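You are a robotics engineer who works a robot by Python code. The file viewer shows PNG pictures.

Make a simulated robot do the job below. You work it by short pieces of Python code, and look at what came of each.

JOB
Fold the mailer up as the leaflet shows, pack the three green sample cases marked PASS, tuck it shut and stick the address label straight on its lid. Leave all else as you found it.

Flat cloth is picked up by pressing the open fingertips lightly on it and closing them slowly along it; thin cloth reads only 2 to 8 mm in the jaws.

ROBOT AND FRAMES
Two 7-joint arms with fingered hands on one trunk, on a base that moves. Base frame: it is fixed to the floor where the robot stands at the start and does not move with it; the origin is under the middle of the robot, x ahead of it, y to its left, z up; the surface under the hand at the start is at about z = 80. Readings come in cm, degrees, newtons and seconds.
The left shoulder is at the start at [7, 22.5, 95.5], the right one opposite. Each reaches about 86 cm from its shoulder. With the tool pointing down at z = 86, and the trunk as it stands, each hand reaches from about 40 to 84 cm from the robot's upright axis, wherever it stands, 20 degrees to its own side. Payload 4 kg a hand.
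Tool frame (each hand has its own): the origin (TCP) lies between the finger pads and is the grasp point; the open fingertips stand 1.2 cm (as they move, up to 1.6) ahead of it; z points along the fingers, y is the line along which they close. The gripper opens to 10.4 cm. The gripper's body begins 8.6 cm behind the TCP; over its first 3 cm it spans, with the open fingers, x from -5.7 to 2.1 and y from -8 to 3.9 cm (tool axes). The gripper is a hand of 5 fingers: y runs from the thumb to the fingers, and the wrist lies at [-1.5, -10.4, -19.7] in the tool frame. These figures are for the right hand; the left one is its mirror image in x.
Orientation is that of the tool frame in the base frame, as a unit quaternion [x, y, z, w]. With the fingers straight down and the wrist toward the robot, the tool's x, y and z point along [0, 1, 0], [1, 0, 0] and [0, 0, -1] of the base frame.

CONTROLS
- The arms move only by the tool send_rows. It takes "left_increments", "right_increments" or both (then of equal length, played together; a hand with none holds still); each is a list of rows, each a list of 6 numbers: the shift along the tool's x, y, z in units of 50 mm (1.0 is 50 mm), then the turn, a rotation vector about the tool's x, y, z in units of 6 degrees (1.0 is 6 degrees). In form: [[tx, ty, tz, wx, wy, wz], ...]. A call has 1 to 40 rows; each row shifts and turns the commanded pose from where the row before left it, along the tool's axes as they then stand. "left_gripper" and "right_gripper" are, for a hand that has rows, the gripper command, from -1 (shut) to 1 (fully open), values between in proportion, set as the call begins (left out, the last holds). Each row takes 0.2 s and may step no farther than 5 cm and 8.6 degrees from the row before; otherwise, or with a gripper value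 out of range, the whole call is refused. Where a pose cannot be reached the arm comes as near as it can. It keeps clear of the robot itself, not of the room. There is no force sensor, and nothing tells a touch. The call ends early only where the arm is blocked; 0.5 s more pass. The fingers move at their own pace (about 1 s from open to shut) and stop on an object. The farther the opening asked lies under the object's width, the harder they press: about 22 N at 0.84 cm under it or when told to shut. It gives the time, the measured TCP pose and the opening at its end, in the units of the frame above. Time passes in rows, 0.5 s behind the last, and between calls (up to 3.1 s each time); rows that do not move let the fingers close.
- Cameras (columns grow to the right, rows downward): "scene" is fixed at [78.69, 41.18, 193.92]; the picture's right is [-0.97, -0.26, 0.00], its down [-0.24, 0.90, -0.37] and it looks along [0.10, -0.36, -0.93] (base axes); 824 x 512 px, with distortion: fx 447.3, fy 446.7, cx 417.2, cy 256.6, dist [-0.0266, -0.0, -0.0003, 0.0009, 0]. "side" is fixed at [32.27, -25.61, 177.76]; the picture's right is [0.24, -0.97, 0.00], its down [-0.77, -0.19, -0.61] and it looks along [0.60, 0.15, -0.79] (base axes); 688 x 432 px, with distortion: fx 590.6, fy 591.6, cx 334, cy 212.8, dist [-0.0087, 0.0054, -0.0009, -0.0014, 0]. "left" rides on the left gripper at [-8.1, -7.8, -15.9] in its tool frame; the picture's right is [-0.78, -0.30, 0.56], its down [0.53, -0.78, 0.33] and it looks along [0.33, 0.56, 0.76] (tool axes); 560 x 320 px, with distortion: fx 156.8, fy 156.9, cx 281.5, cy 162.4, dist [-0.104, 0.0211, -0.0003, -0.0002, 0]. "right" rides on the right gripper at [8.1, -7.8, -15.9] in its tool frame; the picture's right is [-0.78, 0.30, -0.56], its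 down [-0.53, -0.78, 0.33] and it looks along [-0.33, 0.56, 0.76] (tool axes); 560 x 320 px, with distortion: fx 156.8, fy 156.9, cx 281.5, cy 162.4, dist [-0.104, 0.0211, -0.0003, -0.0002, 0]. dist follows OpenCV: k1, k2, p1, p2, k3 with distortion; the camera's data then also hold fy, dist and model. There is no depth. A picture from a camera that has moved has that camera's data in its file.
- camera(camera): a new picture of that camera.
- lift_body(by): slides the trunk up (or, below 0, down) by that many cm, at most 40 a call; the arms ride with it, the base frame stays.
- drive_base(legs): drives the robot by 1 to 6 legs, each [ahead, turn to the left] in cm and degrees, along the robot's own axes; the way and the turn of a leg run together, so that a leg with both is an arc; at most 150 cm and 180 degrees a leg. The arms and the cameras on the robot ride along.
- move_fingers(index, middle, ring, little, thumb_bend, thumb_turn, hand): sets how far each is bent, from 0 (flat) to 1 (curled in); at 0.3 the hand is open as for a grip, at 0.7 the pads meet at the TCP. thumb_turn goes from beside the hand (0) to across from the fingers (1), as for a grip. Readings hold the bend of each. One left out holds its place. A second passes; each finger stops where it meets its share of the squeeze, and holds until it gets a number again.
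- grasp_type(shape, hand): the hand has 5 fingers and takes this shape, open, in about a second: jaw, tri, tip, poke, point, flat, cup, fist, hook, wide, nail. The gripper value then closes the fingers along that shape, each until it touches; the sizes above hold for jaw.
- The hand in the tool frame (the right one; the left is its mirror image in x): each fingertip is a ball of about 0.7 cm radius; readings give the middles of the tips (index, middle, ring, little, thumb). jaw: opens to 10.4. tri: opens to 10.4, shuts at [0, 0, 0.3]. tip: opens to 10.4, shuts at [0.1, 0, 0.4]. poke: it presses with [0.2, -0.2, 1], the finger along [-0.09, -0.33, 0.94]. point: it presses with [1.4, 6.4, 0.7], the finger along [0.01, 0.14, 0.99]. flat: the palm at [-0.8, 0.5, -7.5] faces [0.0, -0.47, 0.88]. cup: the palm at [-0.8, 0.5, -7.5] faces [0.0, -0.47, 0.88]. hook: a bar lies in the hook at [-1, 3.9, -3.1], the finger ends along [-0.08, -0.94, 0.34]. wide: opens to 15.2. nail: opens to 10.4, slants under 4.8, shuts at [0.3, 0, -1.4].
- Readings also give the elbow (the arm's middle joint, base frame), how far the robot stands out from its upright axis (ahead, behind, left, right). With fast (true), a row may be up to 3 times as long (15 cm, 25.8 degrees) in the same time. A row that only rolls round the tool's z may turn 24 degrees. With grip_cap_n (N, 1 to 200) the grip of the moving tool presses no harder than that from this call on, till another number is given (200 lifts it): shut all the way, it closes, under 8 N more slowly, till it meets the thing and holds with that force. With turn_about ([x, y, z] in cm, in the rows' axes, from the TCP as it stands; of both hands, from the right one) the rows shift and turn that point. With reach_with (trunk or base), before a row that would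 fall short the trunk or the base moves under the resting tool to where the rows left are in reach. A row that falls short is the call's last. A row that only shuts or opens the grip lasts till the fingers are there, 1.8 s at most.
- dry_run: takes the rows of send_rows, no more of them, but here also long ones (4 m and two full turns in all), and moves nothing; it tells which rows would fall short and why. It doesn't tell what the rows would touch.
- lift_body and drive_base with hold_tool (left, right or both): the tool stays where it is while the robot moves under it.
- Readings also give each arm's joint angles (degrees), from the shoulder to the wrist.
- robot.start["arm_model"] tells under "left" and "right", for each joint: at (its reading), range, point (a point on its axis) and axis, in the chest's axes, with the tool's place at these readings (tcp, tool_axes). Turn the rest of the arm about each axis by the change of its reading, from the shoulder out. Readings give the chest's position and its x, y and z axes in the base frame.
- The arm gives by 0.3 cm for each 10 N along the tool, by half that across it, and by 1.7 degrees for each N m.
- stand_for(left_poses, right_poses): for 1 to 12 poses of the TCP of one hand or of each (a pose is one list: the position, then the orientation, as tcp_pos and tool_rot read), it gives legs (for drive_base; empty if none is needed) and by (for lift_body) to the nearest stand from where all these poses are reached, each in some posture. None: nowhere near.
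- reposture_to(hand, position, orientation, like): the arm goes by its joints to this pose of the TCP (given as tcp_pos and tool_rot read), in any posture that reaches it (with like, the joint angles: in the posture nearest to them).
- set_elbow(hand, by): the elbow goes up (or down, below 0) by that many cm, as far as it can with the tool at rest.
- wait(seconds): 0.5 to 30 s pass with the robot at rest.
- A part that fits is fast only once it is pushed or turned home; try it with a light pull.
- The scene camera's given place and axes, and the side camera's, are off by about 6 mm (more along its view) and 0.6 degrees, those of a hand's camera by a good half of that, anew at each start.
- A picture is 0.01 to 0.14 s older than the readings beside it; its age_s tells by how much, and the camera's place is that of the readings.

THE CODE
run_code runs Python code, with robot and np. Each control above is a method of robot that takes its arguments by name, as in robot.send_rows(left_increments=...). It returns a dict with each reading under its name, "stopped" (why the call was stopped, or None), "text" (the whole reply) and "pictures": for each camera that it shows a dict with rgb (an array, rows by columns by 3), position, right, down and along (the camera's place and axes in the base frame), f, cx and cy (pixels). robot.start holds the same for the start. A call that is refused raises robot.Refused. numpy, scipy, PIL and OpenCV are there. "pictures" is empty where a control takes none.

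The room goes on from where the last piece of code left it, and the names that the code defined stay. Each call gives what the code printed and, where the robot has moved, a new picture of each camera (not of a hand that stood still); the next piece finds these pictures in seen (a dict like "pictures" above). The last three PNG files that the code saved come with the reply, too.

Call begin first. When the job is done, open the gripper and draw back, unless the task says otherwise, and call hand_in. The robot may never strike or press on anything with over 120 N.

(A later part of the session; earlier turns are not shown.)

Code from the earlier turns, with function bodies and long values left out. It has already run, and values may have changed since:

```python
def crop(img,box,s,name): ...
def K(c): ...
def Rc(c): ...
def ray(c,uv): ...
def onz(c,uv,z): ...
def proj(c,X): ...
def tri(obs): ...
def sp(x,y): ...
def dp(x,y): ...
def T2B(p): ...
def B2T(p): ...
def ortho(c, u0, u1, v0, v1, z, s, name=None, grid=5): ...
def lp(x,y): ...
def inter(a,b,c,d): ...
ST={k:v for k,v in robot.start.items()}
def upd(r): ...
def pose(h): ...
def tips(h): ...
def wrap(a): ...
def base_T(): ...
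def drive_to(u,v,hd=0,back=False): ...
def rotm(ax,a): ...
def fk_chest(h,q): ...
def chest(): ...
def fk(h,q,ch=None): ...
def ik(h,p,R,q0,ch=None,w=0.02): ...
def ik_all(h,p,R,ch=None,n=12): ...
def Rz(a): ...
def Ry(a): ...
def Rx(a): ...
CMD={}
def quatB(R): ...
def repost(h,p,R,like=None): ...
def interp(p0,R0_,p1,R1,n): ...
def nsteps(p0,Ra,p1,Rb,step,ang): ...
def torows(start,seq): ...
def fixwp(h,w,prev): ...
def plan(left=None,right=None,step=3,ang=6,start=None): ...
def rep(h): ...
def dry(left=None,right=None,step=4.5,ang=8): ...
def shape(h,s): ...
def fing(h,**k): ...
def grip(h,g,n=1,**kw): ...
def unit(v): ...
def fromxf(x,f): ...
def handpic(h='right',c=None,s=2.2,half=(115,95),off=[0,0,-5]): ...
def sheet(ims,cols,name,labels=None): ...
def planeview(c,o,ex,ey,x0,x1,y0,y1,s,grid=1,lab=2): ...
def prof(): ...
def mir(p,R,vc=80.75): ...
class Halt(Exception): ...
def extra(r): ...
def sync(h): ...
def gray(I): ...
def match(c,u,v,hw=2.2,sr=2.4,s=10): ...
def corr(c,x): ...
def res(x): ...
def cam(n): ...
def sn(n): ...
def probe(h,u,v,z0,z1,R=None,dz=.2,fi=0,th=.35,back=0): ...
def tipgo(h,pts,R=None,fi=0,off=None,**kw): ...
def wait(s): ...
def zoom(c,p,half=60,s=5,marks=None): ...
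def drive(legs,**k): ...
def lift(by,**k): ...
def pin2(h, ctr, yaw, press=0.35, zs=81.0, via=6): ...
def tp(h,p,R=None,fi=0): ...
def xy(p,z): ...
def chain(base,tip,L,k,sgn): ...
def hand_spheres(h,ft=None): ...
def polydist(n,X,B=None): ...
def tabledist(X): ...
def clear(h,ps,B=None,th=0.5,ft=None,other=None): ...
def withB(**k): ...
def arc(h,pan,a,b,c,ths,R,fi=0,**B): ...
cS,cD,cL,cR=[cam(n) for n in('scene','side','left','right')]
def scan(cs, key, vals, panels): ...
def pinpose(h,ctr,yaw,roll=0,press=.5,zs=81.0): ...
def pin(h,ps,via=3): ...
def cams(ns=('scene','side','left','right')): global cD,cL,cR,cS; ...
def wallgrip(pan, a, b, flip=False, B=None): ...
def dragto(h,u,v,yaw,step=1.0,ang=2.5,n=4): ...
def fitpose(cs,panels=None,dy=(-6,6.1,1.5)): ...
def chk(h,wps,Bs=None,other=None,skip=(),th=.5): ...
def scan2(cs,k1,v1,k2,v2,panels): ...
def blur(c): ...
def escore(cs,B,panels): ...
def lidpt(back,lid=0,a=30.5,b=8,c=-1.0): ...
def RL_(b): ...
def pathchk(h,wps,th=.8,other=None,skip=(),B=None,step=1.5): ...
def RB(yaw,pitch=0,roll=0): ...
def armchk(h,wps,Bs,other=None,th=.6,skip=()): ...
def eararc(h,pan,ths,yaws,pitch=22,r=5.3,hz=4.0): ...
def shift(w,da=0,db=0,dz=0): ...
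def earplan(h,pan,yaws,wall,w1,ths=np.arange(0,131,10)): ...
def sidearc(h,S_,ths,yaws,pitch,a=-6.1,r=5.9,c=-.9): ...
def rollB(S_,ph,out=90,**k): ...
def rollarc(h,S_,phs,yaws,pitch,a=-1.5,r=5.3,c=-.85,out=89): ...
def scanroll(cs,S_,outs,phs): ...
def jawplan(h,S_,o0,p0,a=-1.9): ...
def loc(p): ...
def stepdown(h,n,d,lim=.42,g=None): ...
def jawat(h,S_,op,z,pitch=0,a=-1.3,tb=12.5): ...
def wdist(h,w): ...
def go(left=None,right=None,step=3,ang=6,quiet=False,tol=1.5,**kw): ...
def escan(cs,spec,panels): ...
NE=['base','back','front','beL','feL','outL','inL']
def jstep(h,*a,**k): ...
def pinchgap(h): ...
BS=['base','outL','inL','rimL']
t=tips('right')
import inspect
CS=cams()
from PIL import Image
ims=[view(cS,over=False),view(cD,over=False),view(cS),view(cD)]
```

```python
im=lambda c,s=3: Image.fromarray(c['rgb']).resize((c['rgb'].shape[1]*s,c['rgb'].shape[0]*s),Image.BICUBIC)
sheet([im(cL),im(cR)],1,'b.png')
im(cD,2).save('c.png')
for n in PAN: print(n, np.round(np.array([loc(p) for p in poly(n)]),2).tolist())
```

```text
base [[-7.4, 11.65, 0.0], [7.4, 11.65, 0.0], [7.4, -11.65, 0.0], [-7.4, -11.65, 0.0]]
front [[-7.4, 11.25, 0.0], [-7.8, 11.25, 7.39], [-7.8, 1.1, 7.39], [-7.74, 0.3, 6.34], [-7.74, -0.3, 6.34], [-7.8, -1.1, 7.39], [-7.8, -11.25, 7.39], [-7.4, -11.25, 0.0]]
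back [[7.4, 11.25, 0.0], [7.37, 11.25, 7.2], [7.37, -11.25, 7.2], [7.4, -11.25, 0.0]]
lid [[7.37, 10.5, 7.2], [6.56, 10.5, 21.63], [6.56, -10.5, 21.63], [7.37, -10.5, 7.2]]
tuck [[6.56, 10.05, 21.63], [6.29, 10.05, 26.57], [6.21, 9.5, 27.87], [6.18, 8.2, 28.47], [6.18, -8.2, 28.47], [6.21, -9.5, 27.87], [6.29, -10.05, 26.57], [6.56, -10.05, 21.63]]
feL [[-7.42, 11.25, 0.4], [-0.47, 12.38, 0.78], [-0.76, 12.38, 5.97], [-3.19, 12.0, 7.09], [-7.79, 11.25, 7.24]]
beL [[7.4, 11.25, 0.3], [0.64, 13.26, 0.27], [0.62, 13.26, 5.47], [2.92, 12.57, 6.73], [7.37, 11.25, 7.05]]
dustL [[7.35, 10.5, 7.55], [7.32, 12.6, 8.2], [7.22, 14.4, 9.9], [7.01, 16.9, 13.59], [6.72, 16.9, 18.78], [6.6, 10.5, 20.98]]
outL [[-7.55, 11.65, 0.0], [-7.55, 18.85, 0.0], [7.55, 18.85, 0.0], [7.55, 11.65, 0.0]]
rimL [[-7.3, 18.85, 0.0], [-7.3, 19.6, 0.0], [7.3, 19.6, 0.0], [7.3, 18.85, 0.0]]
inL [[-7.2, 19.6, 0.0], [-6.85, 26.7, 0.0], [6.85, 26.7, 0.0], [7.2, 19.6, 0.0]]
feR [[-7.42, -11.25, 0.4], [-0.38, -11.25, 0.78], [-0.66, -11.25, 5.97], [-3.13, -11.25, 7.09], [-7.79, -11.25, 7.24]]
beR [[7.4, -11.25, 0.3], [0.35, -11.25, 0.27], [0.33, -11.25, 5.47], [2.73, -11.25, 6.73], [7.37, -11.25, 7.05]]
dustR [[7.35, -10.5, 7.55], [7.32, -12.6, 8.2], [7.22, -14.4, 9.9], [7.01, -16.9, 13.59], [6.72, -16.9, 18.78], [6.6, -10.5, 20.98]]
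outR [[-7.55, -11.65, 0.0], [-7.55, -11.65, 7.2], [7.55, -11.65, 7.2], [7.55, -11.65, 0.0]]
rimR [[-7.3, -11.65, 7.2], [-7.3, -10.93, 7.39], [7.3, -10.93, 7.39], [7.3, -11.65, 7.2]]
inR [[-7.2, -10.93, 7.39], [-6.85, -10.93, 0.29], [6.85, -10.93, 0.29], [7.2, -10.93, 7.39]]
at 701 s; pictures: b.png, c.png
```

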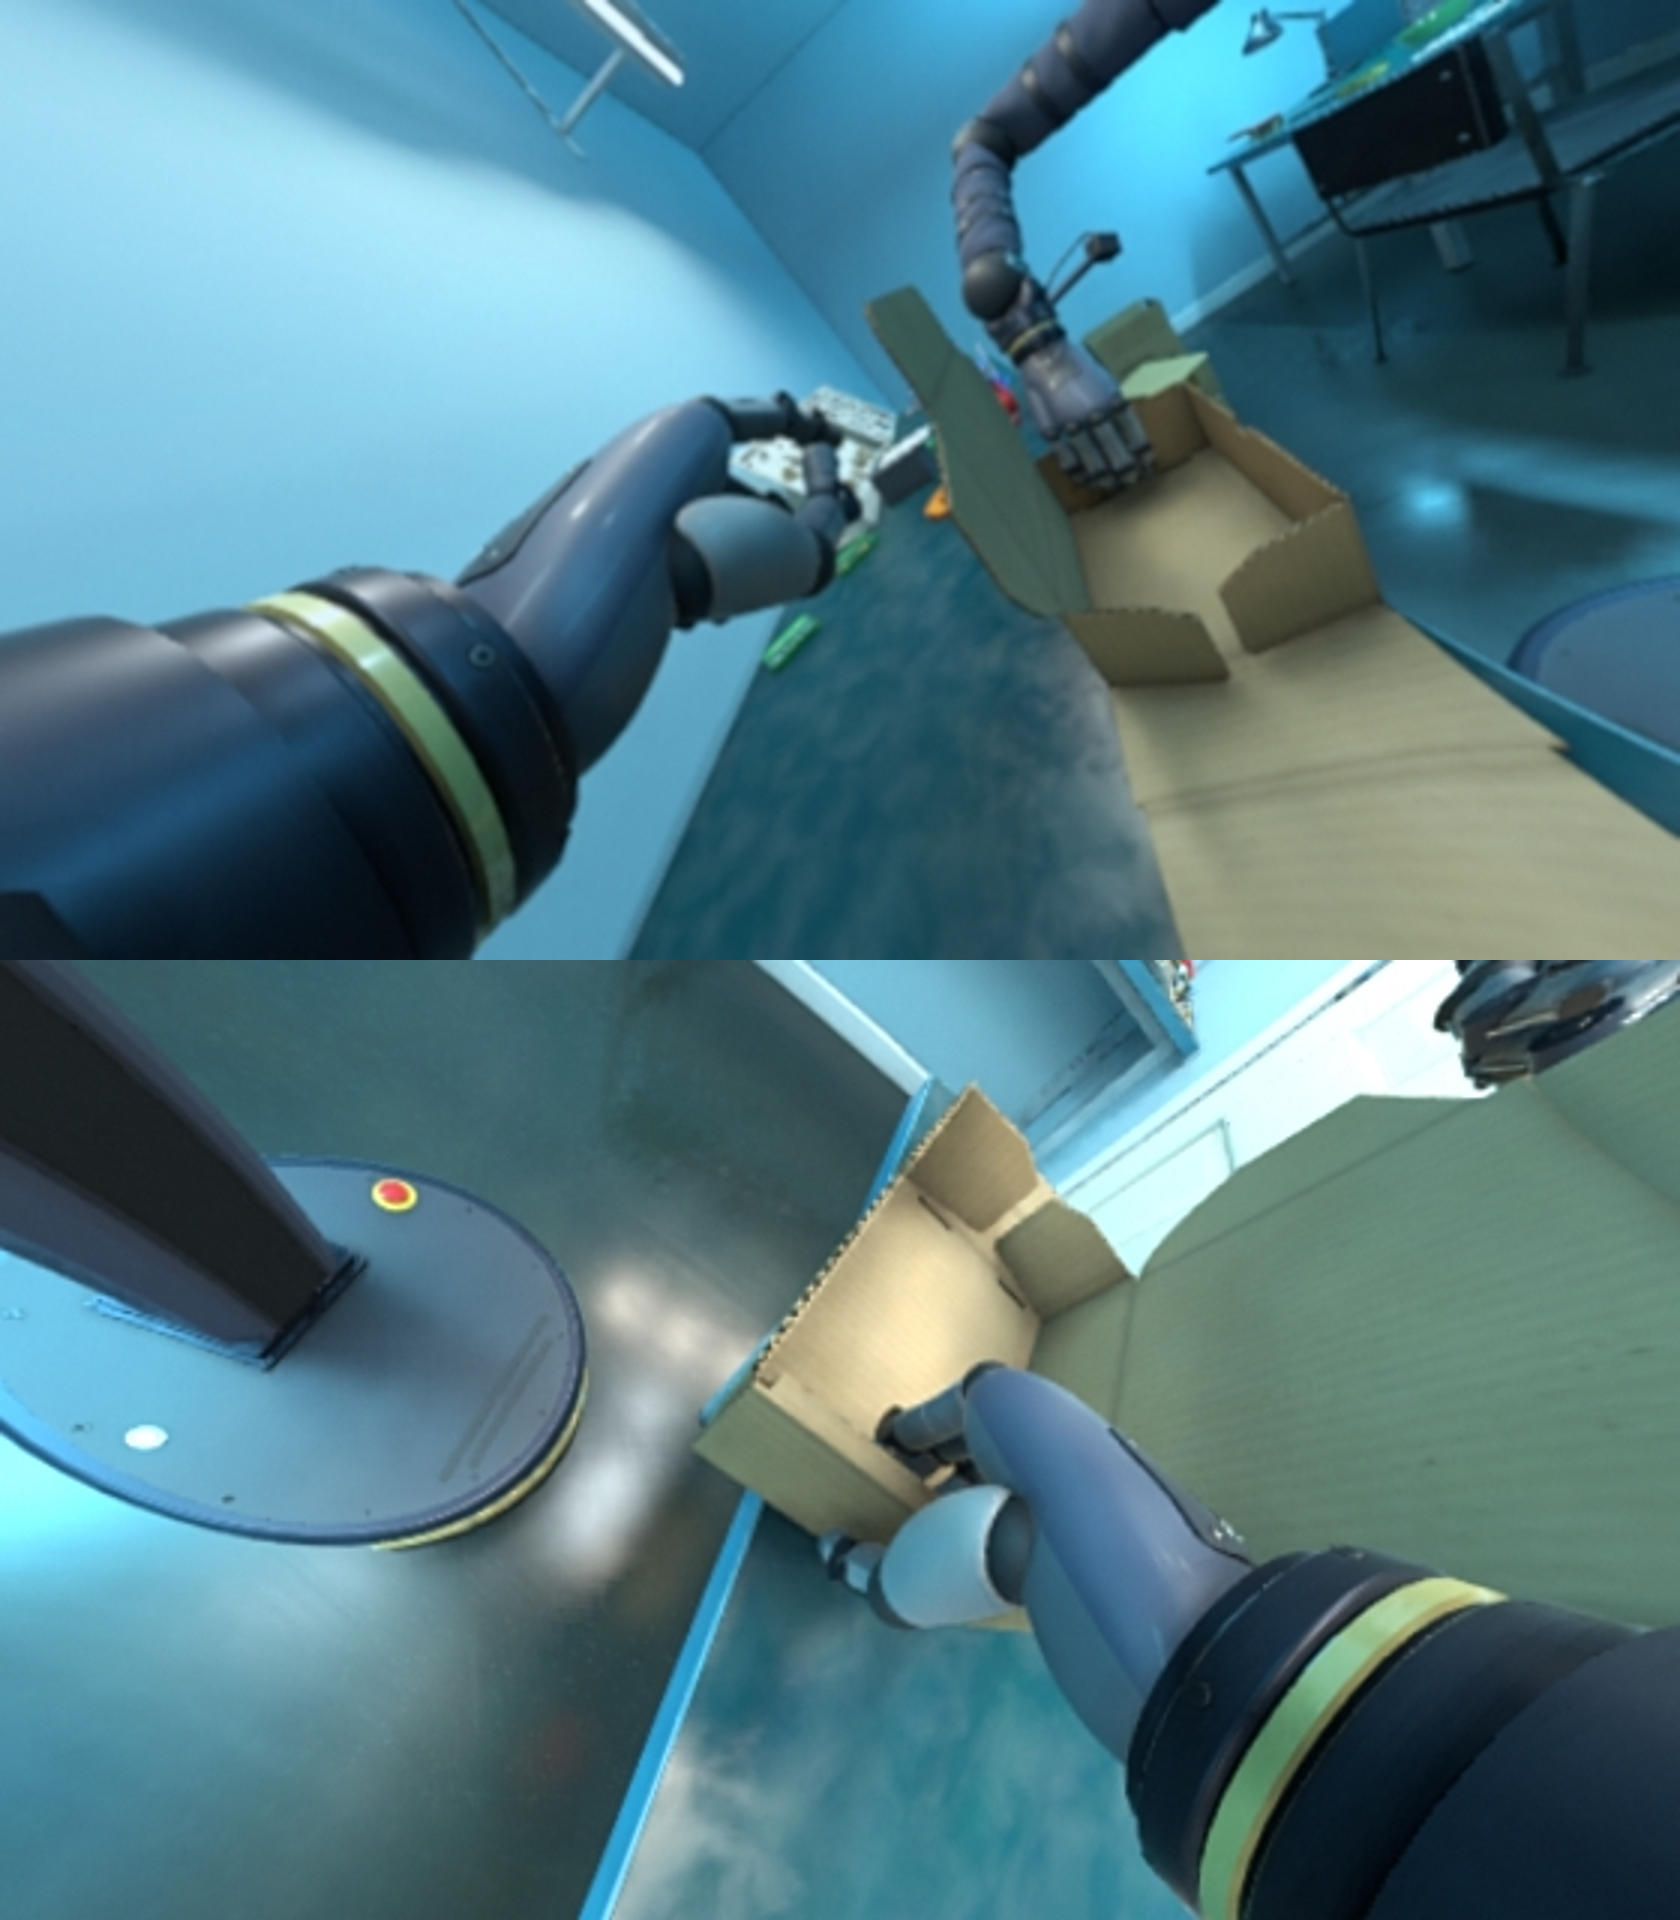

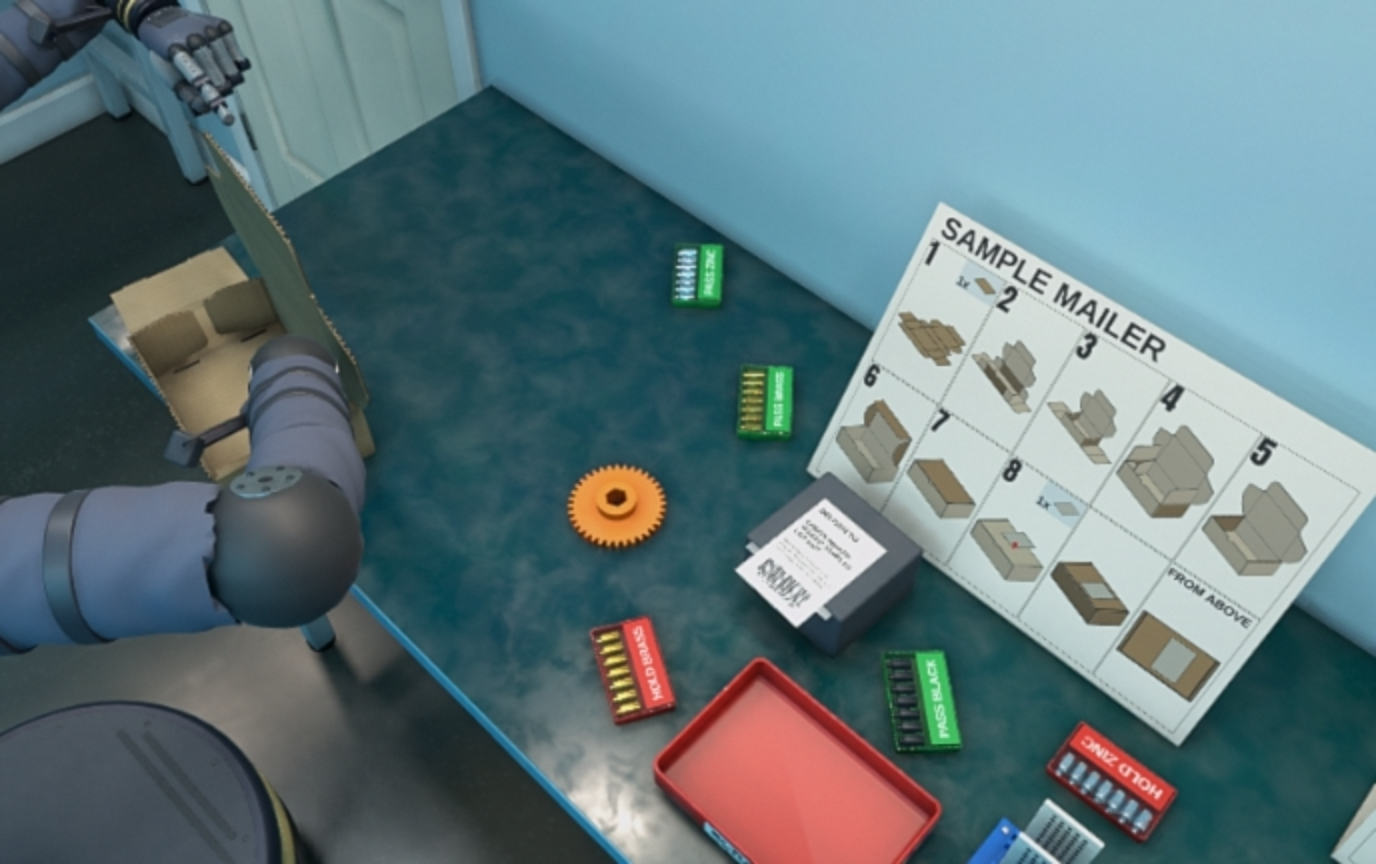

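```python
print({k:v for k,v in ST.items() if 'joint' in k or 'chest' in k})
pL,RL=CMD['left']
w=[(pL+[0,8,2],RL),(np.array([68,110,104.]),RB(-70,35)),(np.array([58,104,104.]),RB(-45,20))]
pathchk('left',w,th=2,other=pose('right')); dry(left=w)
```

```text
{'left_joint angles': [57.2, 23.3, -21.0, 50.2, 110.9, -94.8, -77.8], 'right_joint angles': [95.0, 45.7, -122.7, 109.3, 98.5, -34.6, -28.3], 'chest position': [57.48, 60.95, 117.53], 'chest axes': [[0.8786, -0.4776, -0.0002], [0.4776, 0.8786, 0.0], [0.0002, -0.0001, 1.0]], "right joints allow a turn about the tool's z of": [10.0, -170.0], "left joints allow a turn about the tool's z of": [30.0, -230.0]}
left 24 {}
every row is in reach
left fingertips at the last pose, as now bent (base frame): [[101.3, 55.2, 106.2], [102.9, 63.9, 109.2], [104.3, 64.5, 109.6], [105.5, 64.7, 110.0], [100.5, 59.0, 107.7]]
at 701 s; pictures: scene, side
```

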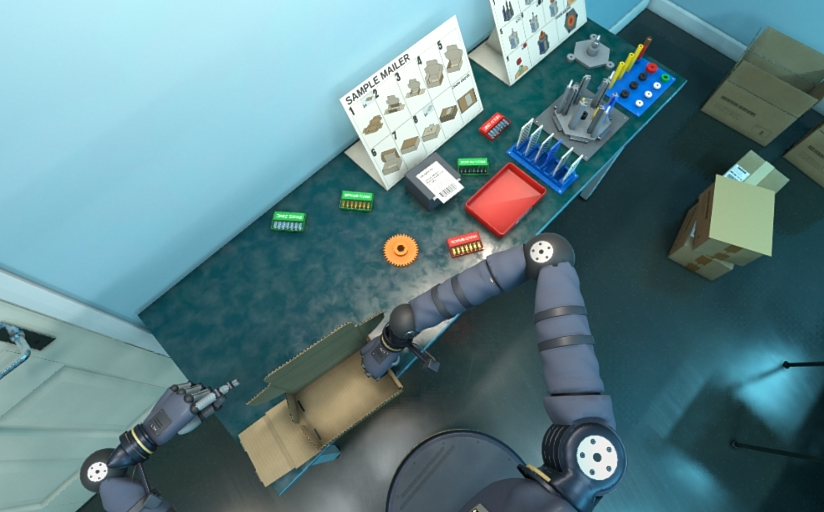

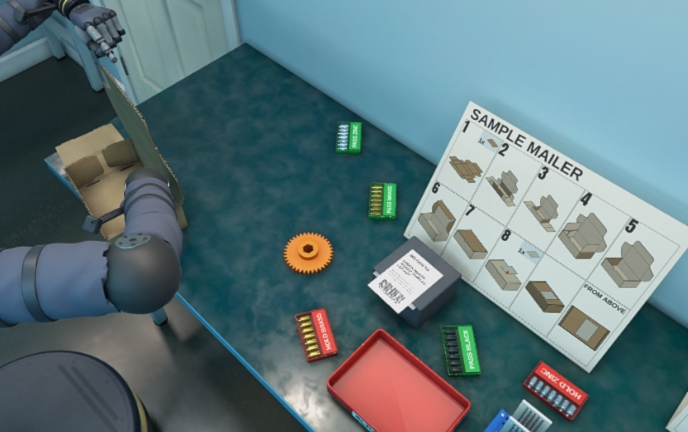

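```python
go(left=w)
dragto('right',69.0,80.0,8)
print('gap',pinchgap('right'))
CS=cams()
edgefit([cS,cD],['u','v','yaw'],BS)
print(BX)
sheet([view(cS),view(cD)],2,'a.png')
```

```text
left at [ 57.85 103.99 104.11] err [-0.15 -0.01  0.11] rot [ 0.04 -0.2   0.08] open 9.61
right at [69.94 68.52 82.46] err [-0.34  0.31  0.13] rot [ 0.18  0.11 -0.35] open 1.37
gap 1.82
{'u': 69.22, 'v': 80.14, 'yaw': 5.48} n [112, 113] med 0.48
{'u': 69.21949742859307, 'v': 80.13526359386782, 'yaw': 5.480845770956066, 'z': 80.3, 'front': 86.89485432361482, 'back': 90.2122452987667, 'lid': 3.0, 'tuck': 0.0, 'feL': 80.75093436340319, 'beL': 73.4469469371802, 'dustL': 0, 'outL': 0.0, 'rimL': 0.0, 'inL': 0.0, 'feR': 90, 'beR': 90, 'dustR': 0.0, 'outR': 90, 'rimR': 75, 'inR': 105, 'pitch': 0, 'roll': 0}
at 706 s; pictures: scene, right, left, side, a.png
```

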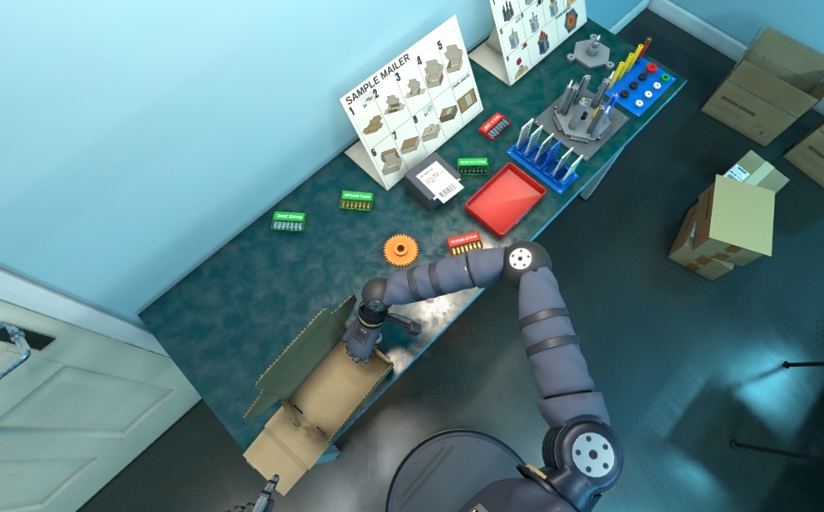

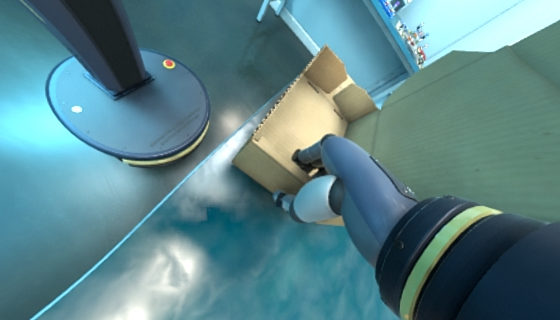

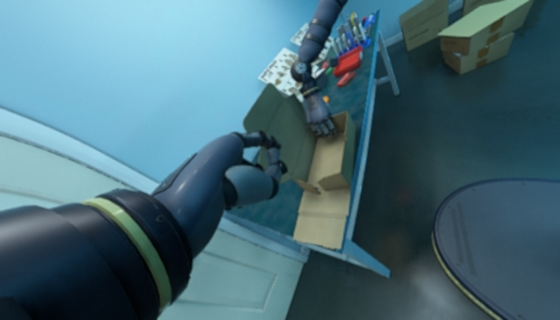

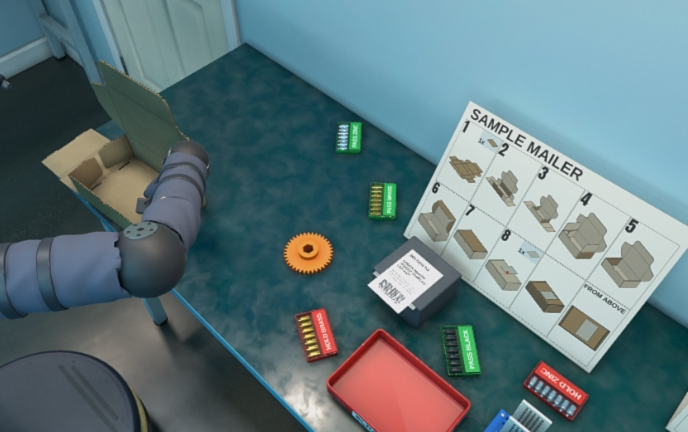

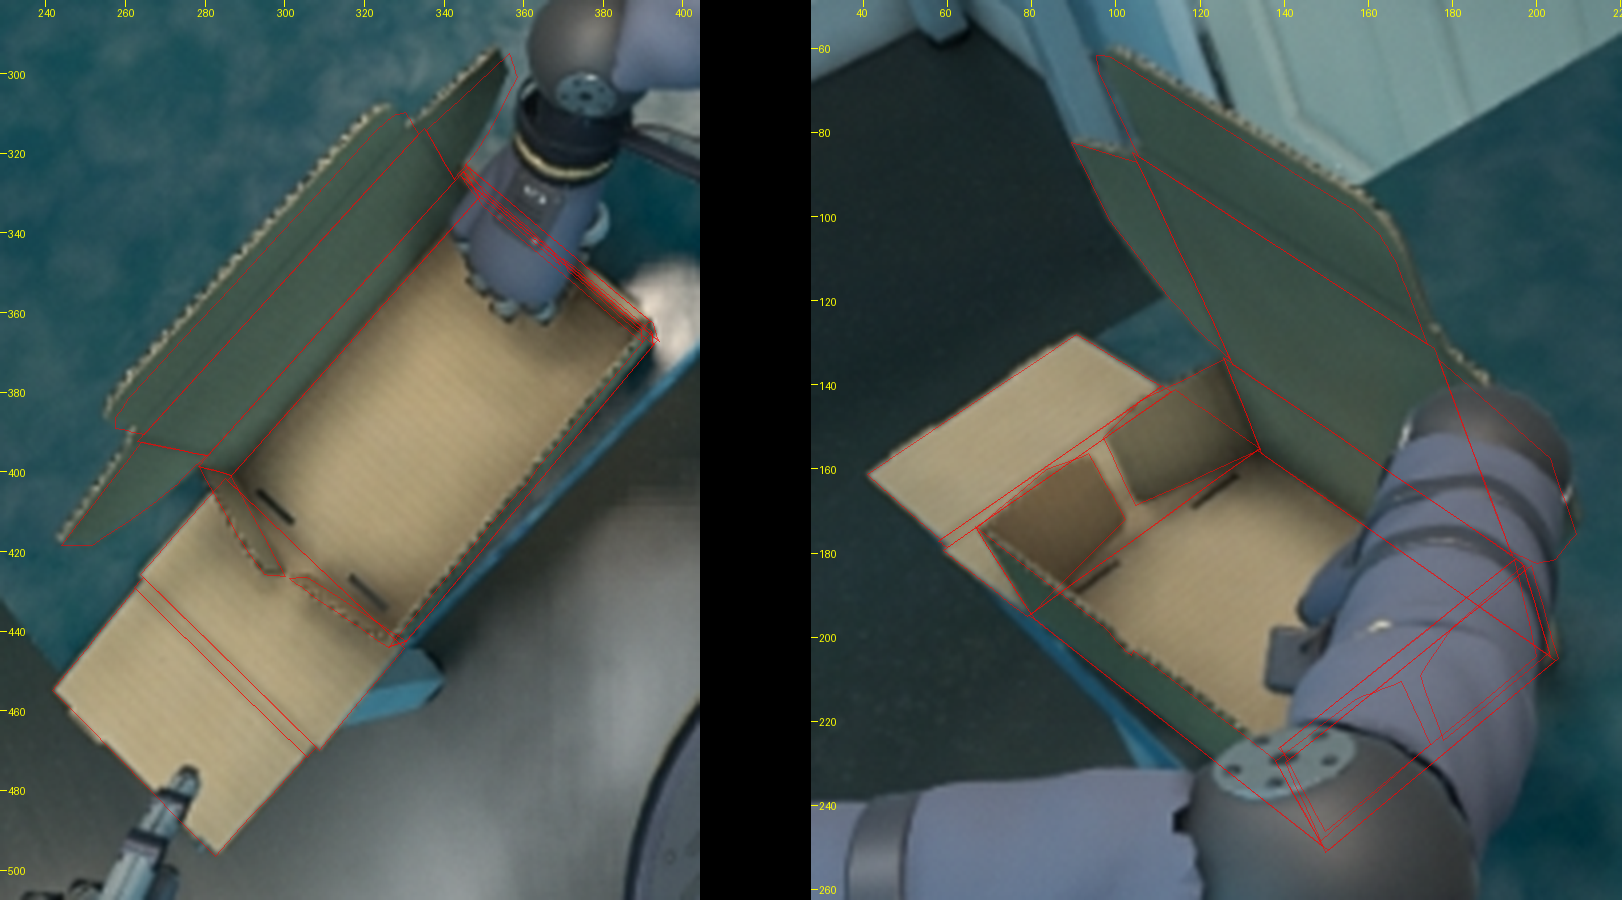

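```python
print([loc(t).round(2).tolist() for t in tips('right')])
for yaw in (-20,-35,-50,-65,-80):
    for pitch in (0,15,30):
        w=tp('left',bp('base',-5,-11.2,8.3),RB(yaw,pitch))
        q,e=ik('left',w[0],w[1],ST['left_joint angles'])
        print(yaw,pitch,round(wdist('left',w)),np.round(e,1),{k:v for k,v in clear('left',w,th=2,other=pose('right')).items() if k[1] not in('rimR','inR','outR','feR')})
```

```text
[[-1.1, -10.35, 1.64], [0.58, -10.25, 1.91], [2.25, -10.06, 2.07], [3.71, -9.67, 3.13], [-0.35, -12.1, 2.15]]
-20 0 38 0.0 {('index3', 'hand'): 1.5, ('index2', 'hand'): 1.5}
-20 15 37 0.0 {('index3', 'hand'): 1.8, ('index2', 'hand'): 1.9}
-20 30 37 0.0 {('thumb3', 'front'): 1.3, ('index2', 'front'): 1.7, ('middle2', 'front'): 1.3, ('ring2', 'front'): 1.6, ('ring1', 'front'): 1.6, ('index3', 'front'): 1.7, ('middle1', 'front'): 1.3, ('index3', 'hand'): 1.9}
-35 0 37 0.0 {('index3', 'hand'): 1.4, ('index2', 'hand'): 1.4, ('index1', 'hand'): 1.8}
-35 15 35 0.0 {('index3', 'hand'): 1.7, ('index2', 'hand'): 1.7}
-35 30 35 0.0 {('thumb3', 'front'): 1.1, ('index2', 'front'): 1.8, ('middle2', 'front'): 0.9, ('ring2', 'front'): 1.1, ('ring3', 'front'): 1.4, ('little3', 'front'): 1.7, ('middle3', 'front'): 1.4, ('thumb2', 'front'): 1.8, ('ring1', 'front'): 1.4, ('little2', 'front'): 1.7, ('index3', 'front'): 1.8, ('middle1', 'front'): 1.1, ('index3', 'hand'): 1.9}
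-50 0 38 0.0 {('index2', 'hand'): 1.1, ('middle2', 'hand'): 1.3, ('ring2', 'hand'): 1.6, ('ring1', 'hand'): 1.6, ('index3', 'hand'): 1.2, ('index1', 'hand'): 1.5, ('middle1', 'hand'): 1.3}
-50 15 35 0.0 {('thumb3', 'front'): 1.9, ('thumb2', 'front'): 1.9, ('index2', 'hand'): 1.4, ('middle2', 'hand'): 1.8, ('ring2', 'hand'): 2.0, ('ring1', 'hand'): 2.0, ('index3', 'hand'): 1.4, ('middle1', 'hand'): 1.8}
-50 30 35 0.0 {('thumb3', 'front'): 0.7, ('middle2', 'front'): 0.2, ('ring2', 'front'): 0.7, ('ring3', 'front'): 0.7, ('little3', 'front'): 1.9, ('middle3', 'front'): 0.2, ('thumb2', 'front'): 0.8, ('little2', 'front'): 1.9, ('index3', 'front'): 2.0, ('middle1', 'front'): 1.6, ('index3', 'hand'): 1.7, ('index2', 'hand'): 1.7}
-65 0 40 0.0 {('index2', 'hand'): 0.9, ('middle2', 'hand'): 0.3, ('ring2', 'hand'): 0.6, ('little1', 'hand'): 1.7, ('ring1', 'hand'): 0.6, ('little2', 'hand'): 1.7, ('index3', 'hand'): 1.0, ('index1', 'hand'): 1.1, ('middle1', 'hand'): 0.3}
-65 15 38 0.0 {('thumb3', 'front'): 1.6, ('thumb2', 'front'): 1.6, ('index2', 'hand'): 1.1, ('middle2', 'hand'): 0.6, ('ring2', 'hand'): 0.7, ('little1', 'hand'): 1.8, ('ring1', 'hand'): 0.7, ('little2', 'hand'): 1.8, ('index3', 'hand'): 1.2, ('index1', 'hand'): 1.5, ('middle1', 'hand'): 0.6}
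-65 30 38 0.0 {('thumb3', 'front'): -0.1, ('thumb1', 'front'): 0.6, ('middle2', 'front'): 1.2, ('thumb2', 'front'): -0.1, ('middle3', 'front'): 1.2, ('index2', 'hand'): 1.2, ('middle2', 'hand'): 1.0, ('ring2', 'hand'): 1.2, ('ring1', 'hand'): 1.2, ('index3', 'hand'): 1.3, ('index1', 'hand'): 1.7, ('middle1', 'hand'): 1.0}
-80 0 43 0.0 {('thumb3', 'hand'): 1.4, ('index2', 'hand'): 0.6, ('middle2', 'hand'): -0.7, ('ring2', 'hand'): -0.3, ('little1', 'hand'): 0.9, ('middle3', 'hand'): 1.7, ('ring1', 'hand'): -0.3, ('little2', 'hand'): 0.9, ('index3', 'hand'): 0.8, ('index1', 'hand'): 0.7, ('middle1', 'hand'): -0.7}
-80 15 42 0.0 {('thumb3', 'front'): 2.0, ('thumb2', 'front'): 2.0, ('thumb3', 'hand'): 1.6, ('index2', 'hand'): 0.6, ('middle2', 'hand'): -0.6, ('ring2', 'hand'): -0.3, ('little1', 'hand'): 0.9, ('middle3', 'hand'): 2.0, ('ring1', 'hand'): -0.3, ('little2', 'hand'): 0.9, ('index3', 'hand'): 0.9, ('index1', 'hand'): 0.8, ('middle1', 'hand'): -0.6}
-80 30 42 0.0 {('thumb3', 'front'): 0.7, ('thumb1', 'front'): 0.7, ('thumb2', 'front'): 0.7, ('thumb3', 'hand'): 1.9, ('index2', 'hand'): 0.6, ('middle2', 'hand'): -0.3, ('ring2', 'hand'): 0.0, ('little1', 'hand'): 0.9, ('ring1', 'hand'): 0.0, ('little2', 'hand'): 0.9, ('index3', 'hand'): 0.9, ('index1', 'hand'): 0.8, ('middle1', 'hand'): -0.3}
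at 706 s; pictures: none, as the robot has not moved
```

```python
RP=RB(-35,5)
w=[tp('left',bp('base',-11,5,16),RB(-35,10)),tp('left',bp('base',-7,-10,13),RP),tp('left',bp('base',-5,-11.15,9.6),RP)]
pathchk('left',w,th=1.2,other=pose('right'))
go(left=w)
print(loc(tips('left')[0]))
CS=cams()
t=tips('left')[0]
sheet([zoom(cL,t,50,8,[t]),zoom(cR,t,50,8,[t]),zoom(cS,t,40,10,[t])],3,'a.png')
```

```text
left 27 {('index3', 'hand'): (1.2, 26)}
left hand would fall short: row 2, 3, 4, 5, 6, 7, 8, 9 (row 2: joint 4 at its end (1 is at the shoulder); short by 0.9 cm and 1.0 degrees; another posture of the arm reaches the last pose; with reach_with the robot looks for a place from which the rows are in reach)
left fingertips at the last pose, as now bent (base frame): [[90.8, 26.8, 90.1], [89.1, 34.3, 95.1], [90.2, 35.4, 95.7], [91.2, 36.1, 96.1], [88.7, 29.4, 92.5]]
Traceback (most recent call last):
  File "code100", line 4, in <module>
    go(left=w)
    ~~^^^^^^^^
  File "code88", line 8, in go
    if not d['text'].startswith('every row is in reach'): print(d['text']); raise Halt('dry run')
                                                                            ^^^^^^^^^^^^^^^^^^^^^
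Halt: dry run
at 706 s; pictures: scene, side
```

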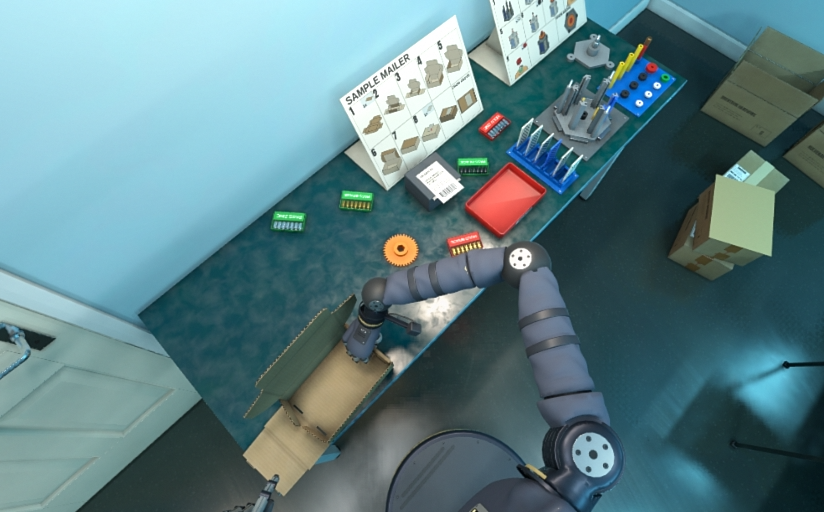

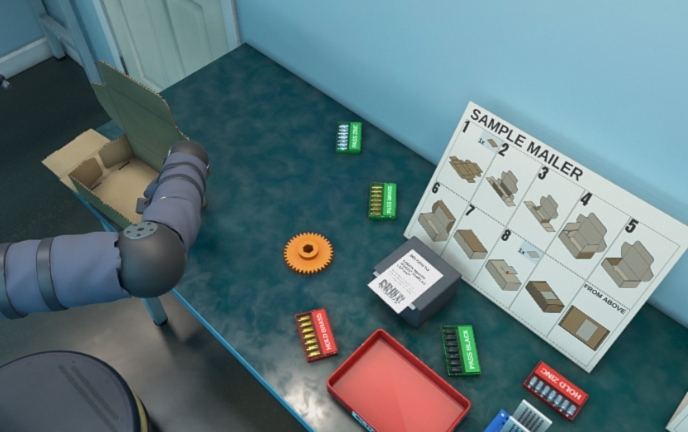

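```python
w=[tp('left',bp('base',-5,3,17),RB(-60,12)),tp('left',bp('base',-6.5,-9,13),RB(-45,5)),tp('left',bp('base',-5,-11.15,9.6),RP)]
print([round(wdist('left',x)) for x in w])
pathchk('left',w,th=1.2,other=pose('right'))
go(left=w)
print(loc(tips('left')[0]))
CS=cams()
t=tips('left')[0]
sheet([zoom(cL,t,50,6,[t]),zoom(cR,t,50,6,[t]),zoom(cS,t,40,8,[t])],3,'a.png')
```

```text
[29, 33, 36]
left 24 {('index3', 'hand'): (1.2, 23)}
left at [60.44 72.75 89.5 ] err [-0.15 -0.08  0.05] rot [ 0.14 -0.28 -0.17] open 9.61
[ -5.17 -11.23   9.67]
at 709 s; pictures: scene, left, side, a.png
```

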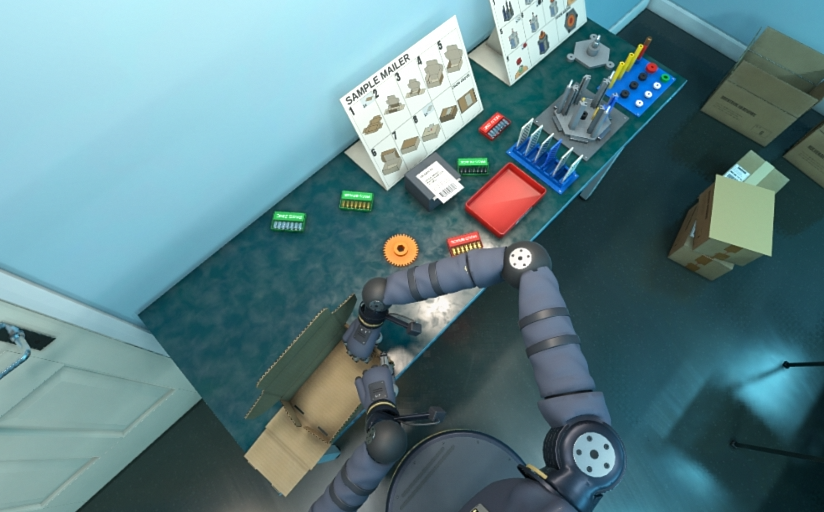

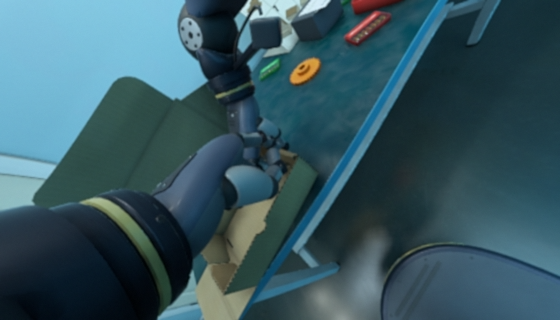

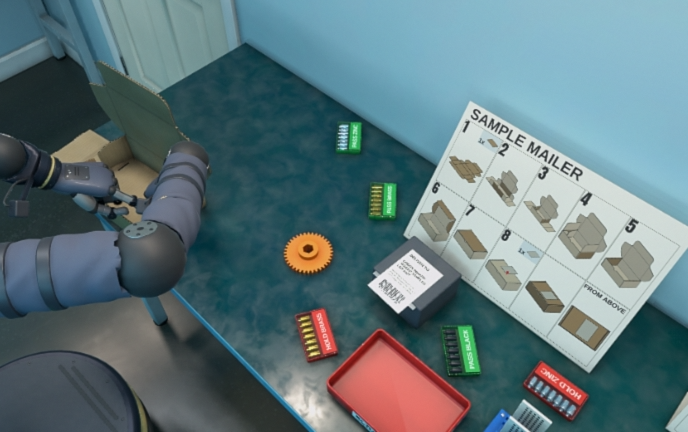

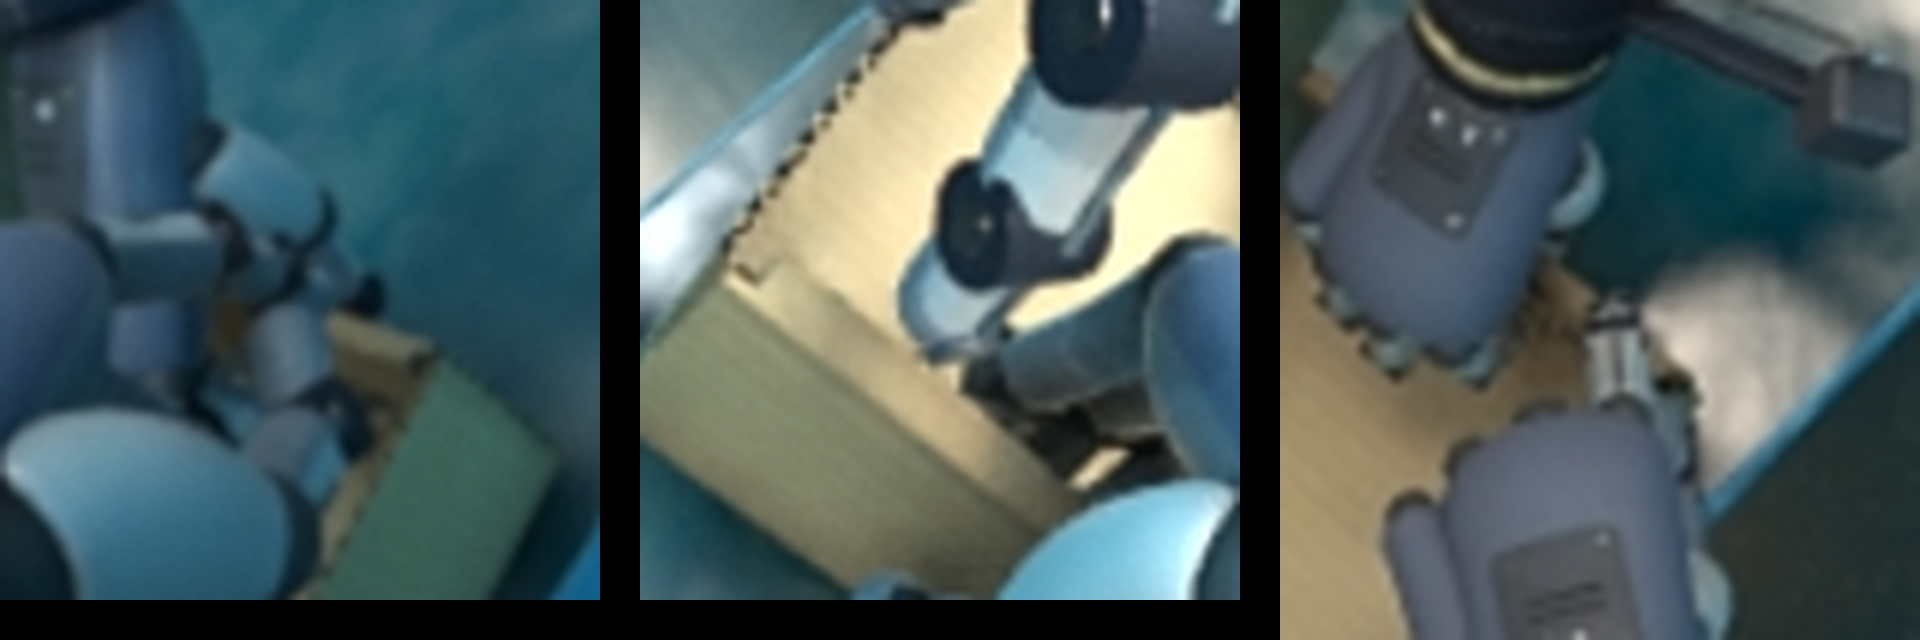

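```python
rp=bp('base',-5,-11.2,7.3)
ims=[zoom(cR,rp,40,8)]
go(left=[shift(CMD['left'],0.1,0.15,-.8)],quiet=True)
for i in range(8):
    go(left=[shift(CMD['left'],0,0,-.2)],step=.4,quiet=True)
    e=pose('left')[0]-CMD['left'][0]
    print(i,'cmd tip',loc(CMD['left'][0]+CMD['left'][1]@np.array([-1.4,6.4,0]))[2].round(2),'err',e,'tip',loc(tips('left')[0]),ST['left_fingertips'][0],'R',pose('right')[0],pinchgap('right'))
    if e[2]>.42: break
CS=cams(); ims.append(zoom(cR,rp,40,8)); ims.append(zoom(cL,rp,40,8))
sheet(ims,3,'a.png')
```

```text
0 cmd tip 8.71 err [-0.12 -0.16  0.01] tip [ -5.03 -11.14   8.62] [-1.39, 6.22, 0.09] R [69.93 68.47 82.43] 1.88
1 cmd tip 8.51 err [-0.04 -0.17  0.11] tip [ -4.96 -11.16   8.52] [-1.39, 6.22, 0.09] R [69.93 68.47 82.43] 1.88
2 cmd tip 8.31 err [-0.06 -0.04  0.06] tip [ -4.92 -11.03   8.38] [-1.36, 6.26, -0.01] R [69.93 68.47 82.43] 1.88
3 cmd tip 8.11 err [-0.17 -0.07  0.14] tip [ -5.02 -11.03   8.27] [-1.36, 6.26, -0.01] R [69.93 68.47 82.41] 1.88
4 cmd tip 7.91 err [-0.02  0.06  0.11] tip [ -4.82 -11.03   8.1 ] [-1.43, 6.36, -0.05] R [70.11 68.42 82.46] 1.94
5 cmd tip 7.71 err [-0.08  0.04  0.26] tip [ -4.91 -11.03   8.15] [-1.42, 6.34, -0.11] R [70.11 68.42 82.44] 1.94
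6 cmd tip 7.51 err [-0.17  0.03  0.38] tip [ -4.91 -10.96   7.97] [-1.3, 6.37, 0.03] R [70.08 68.42 82.41] 1.91
7 cmd tip 7.31 err [ 0.01 -0.02  0.4 ] tip [ -4.7  -10.97   7.91] [-1.24, 6.38, -0.05] R [70.08 68.43 82.41] 1.91
at 714 s; pictures: scene, left, side, a.png
```

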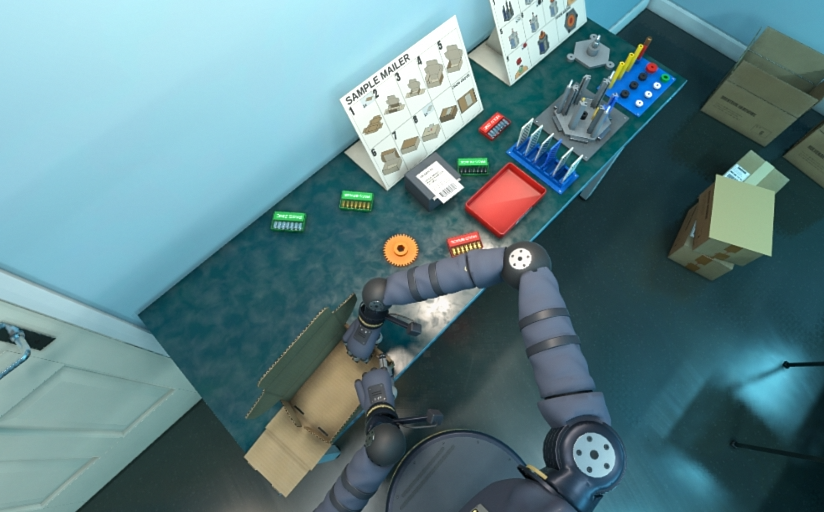

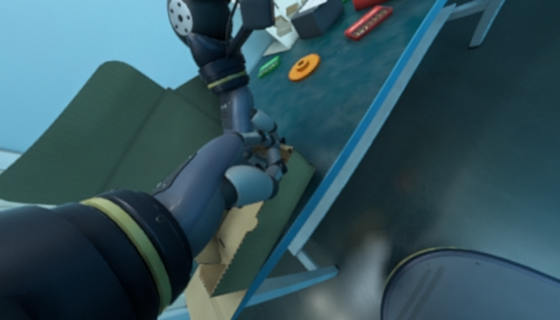

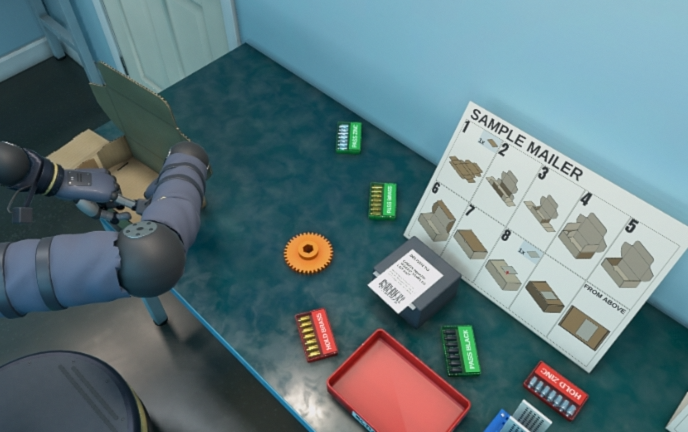

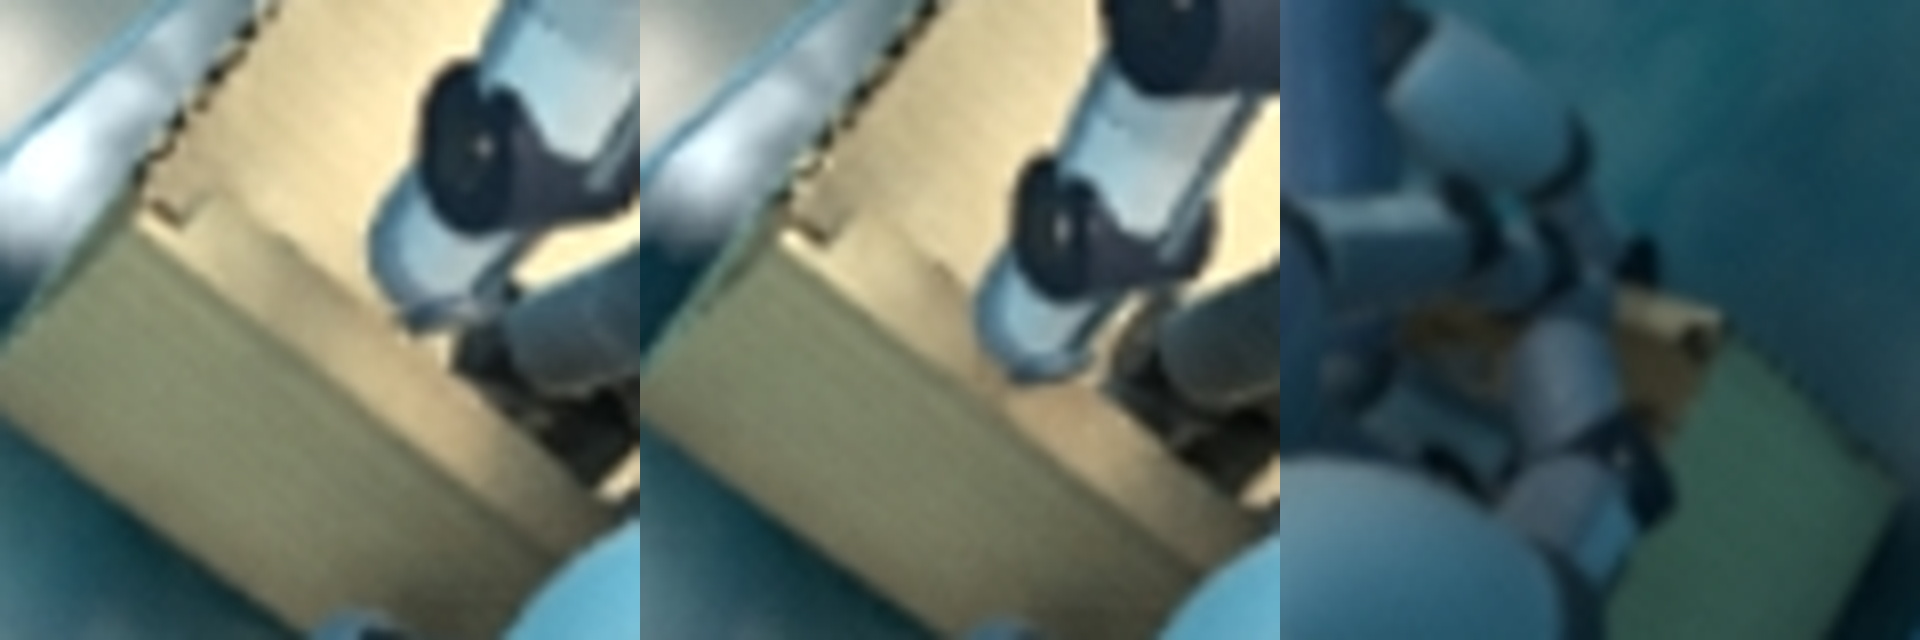

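```python
go(left=[shift(CMD['left'],0,-.05,-.25)],step=.4)
print('tip',loc(tips('left')[0]))
ims=[zoom(cam('right'),rp,40,8)]
for op in (0.7,1.2,1.8,2.6):
    grip('right',op/5.2-1,3)
    print(op,pinchgap('right'),[loc(t).round(2).tolist() for t in tips('right')[[0,4]]],'L',loc(tips('left')[0]),pose('left')[0]-CMD['left'][0])
    if op in(1.2,2.6): ims.append(zoom(cam('right'),rp,40,8))
sheet(ims,3,'a.png')
```

```text
left at [60.69 72.92 87.5 ] err [ 0.01 -0.01  0.7 ] rot [-1.24 -1.34  0.05] open 0.0
tip [ -4.77 -11.13   8.12]
0.7 2.02 [[-1.16, -10.48, 1.68], [-0.42, -12.47, 2.05]] L [ -5.01 -11.12   8.05] [-0.13 -0.04  0.78]
1.2 2.28 [[-1.06, -10.43, 1.79], [-0.38, -12.66, 2.18]] L [ -4.96 -11.09   8.02] [-0.09 -0.02  0.77]
1.8 2.4 [[-1.05, -10.44, 1.79], [-0.32, -12.78, 2.15]] L [ -4.95 -11.08   8.  ] [-0.1  -0.03  0.76]
2.6 4.16 [[-1.32, -9.83, 1.6], [-0.33, -13.91, 2.19]] L [ -4.96 -11.09   7.99] [-0.11 -0.04  0.75]
at 721 s; pictures: scene, right, left, side, a.png
```

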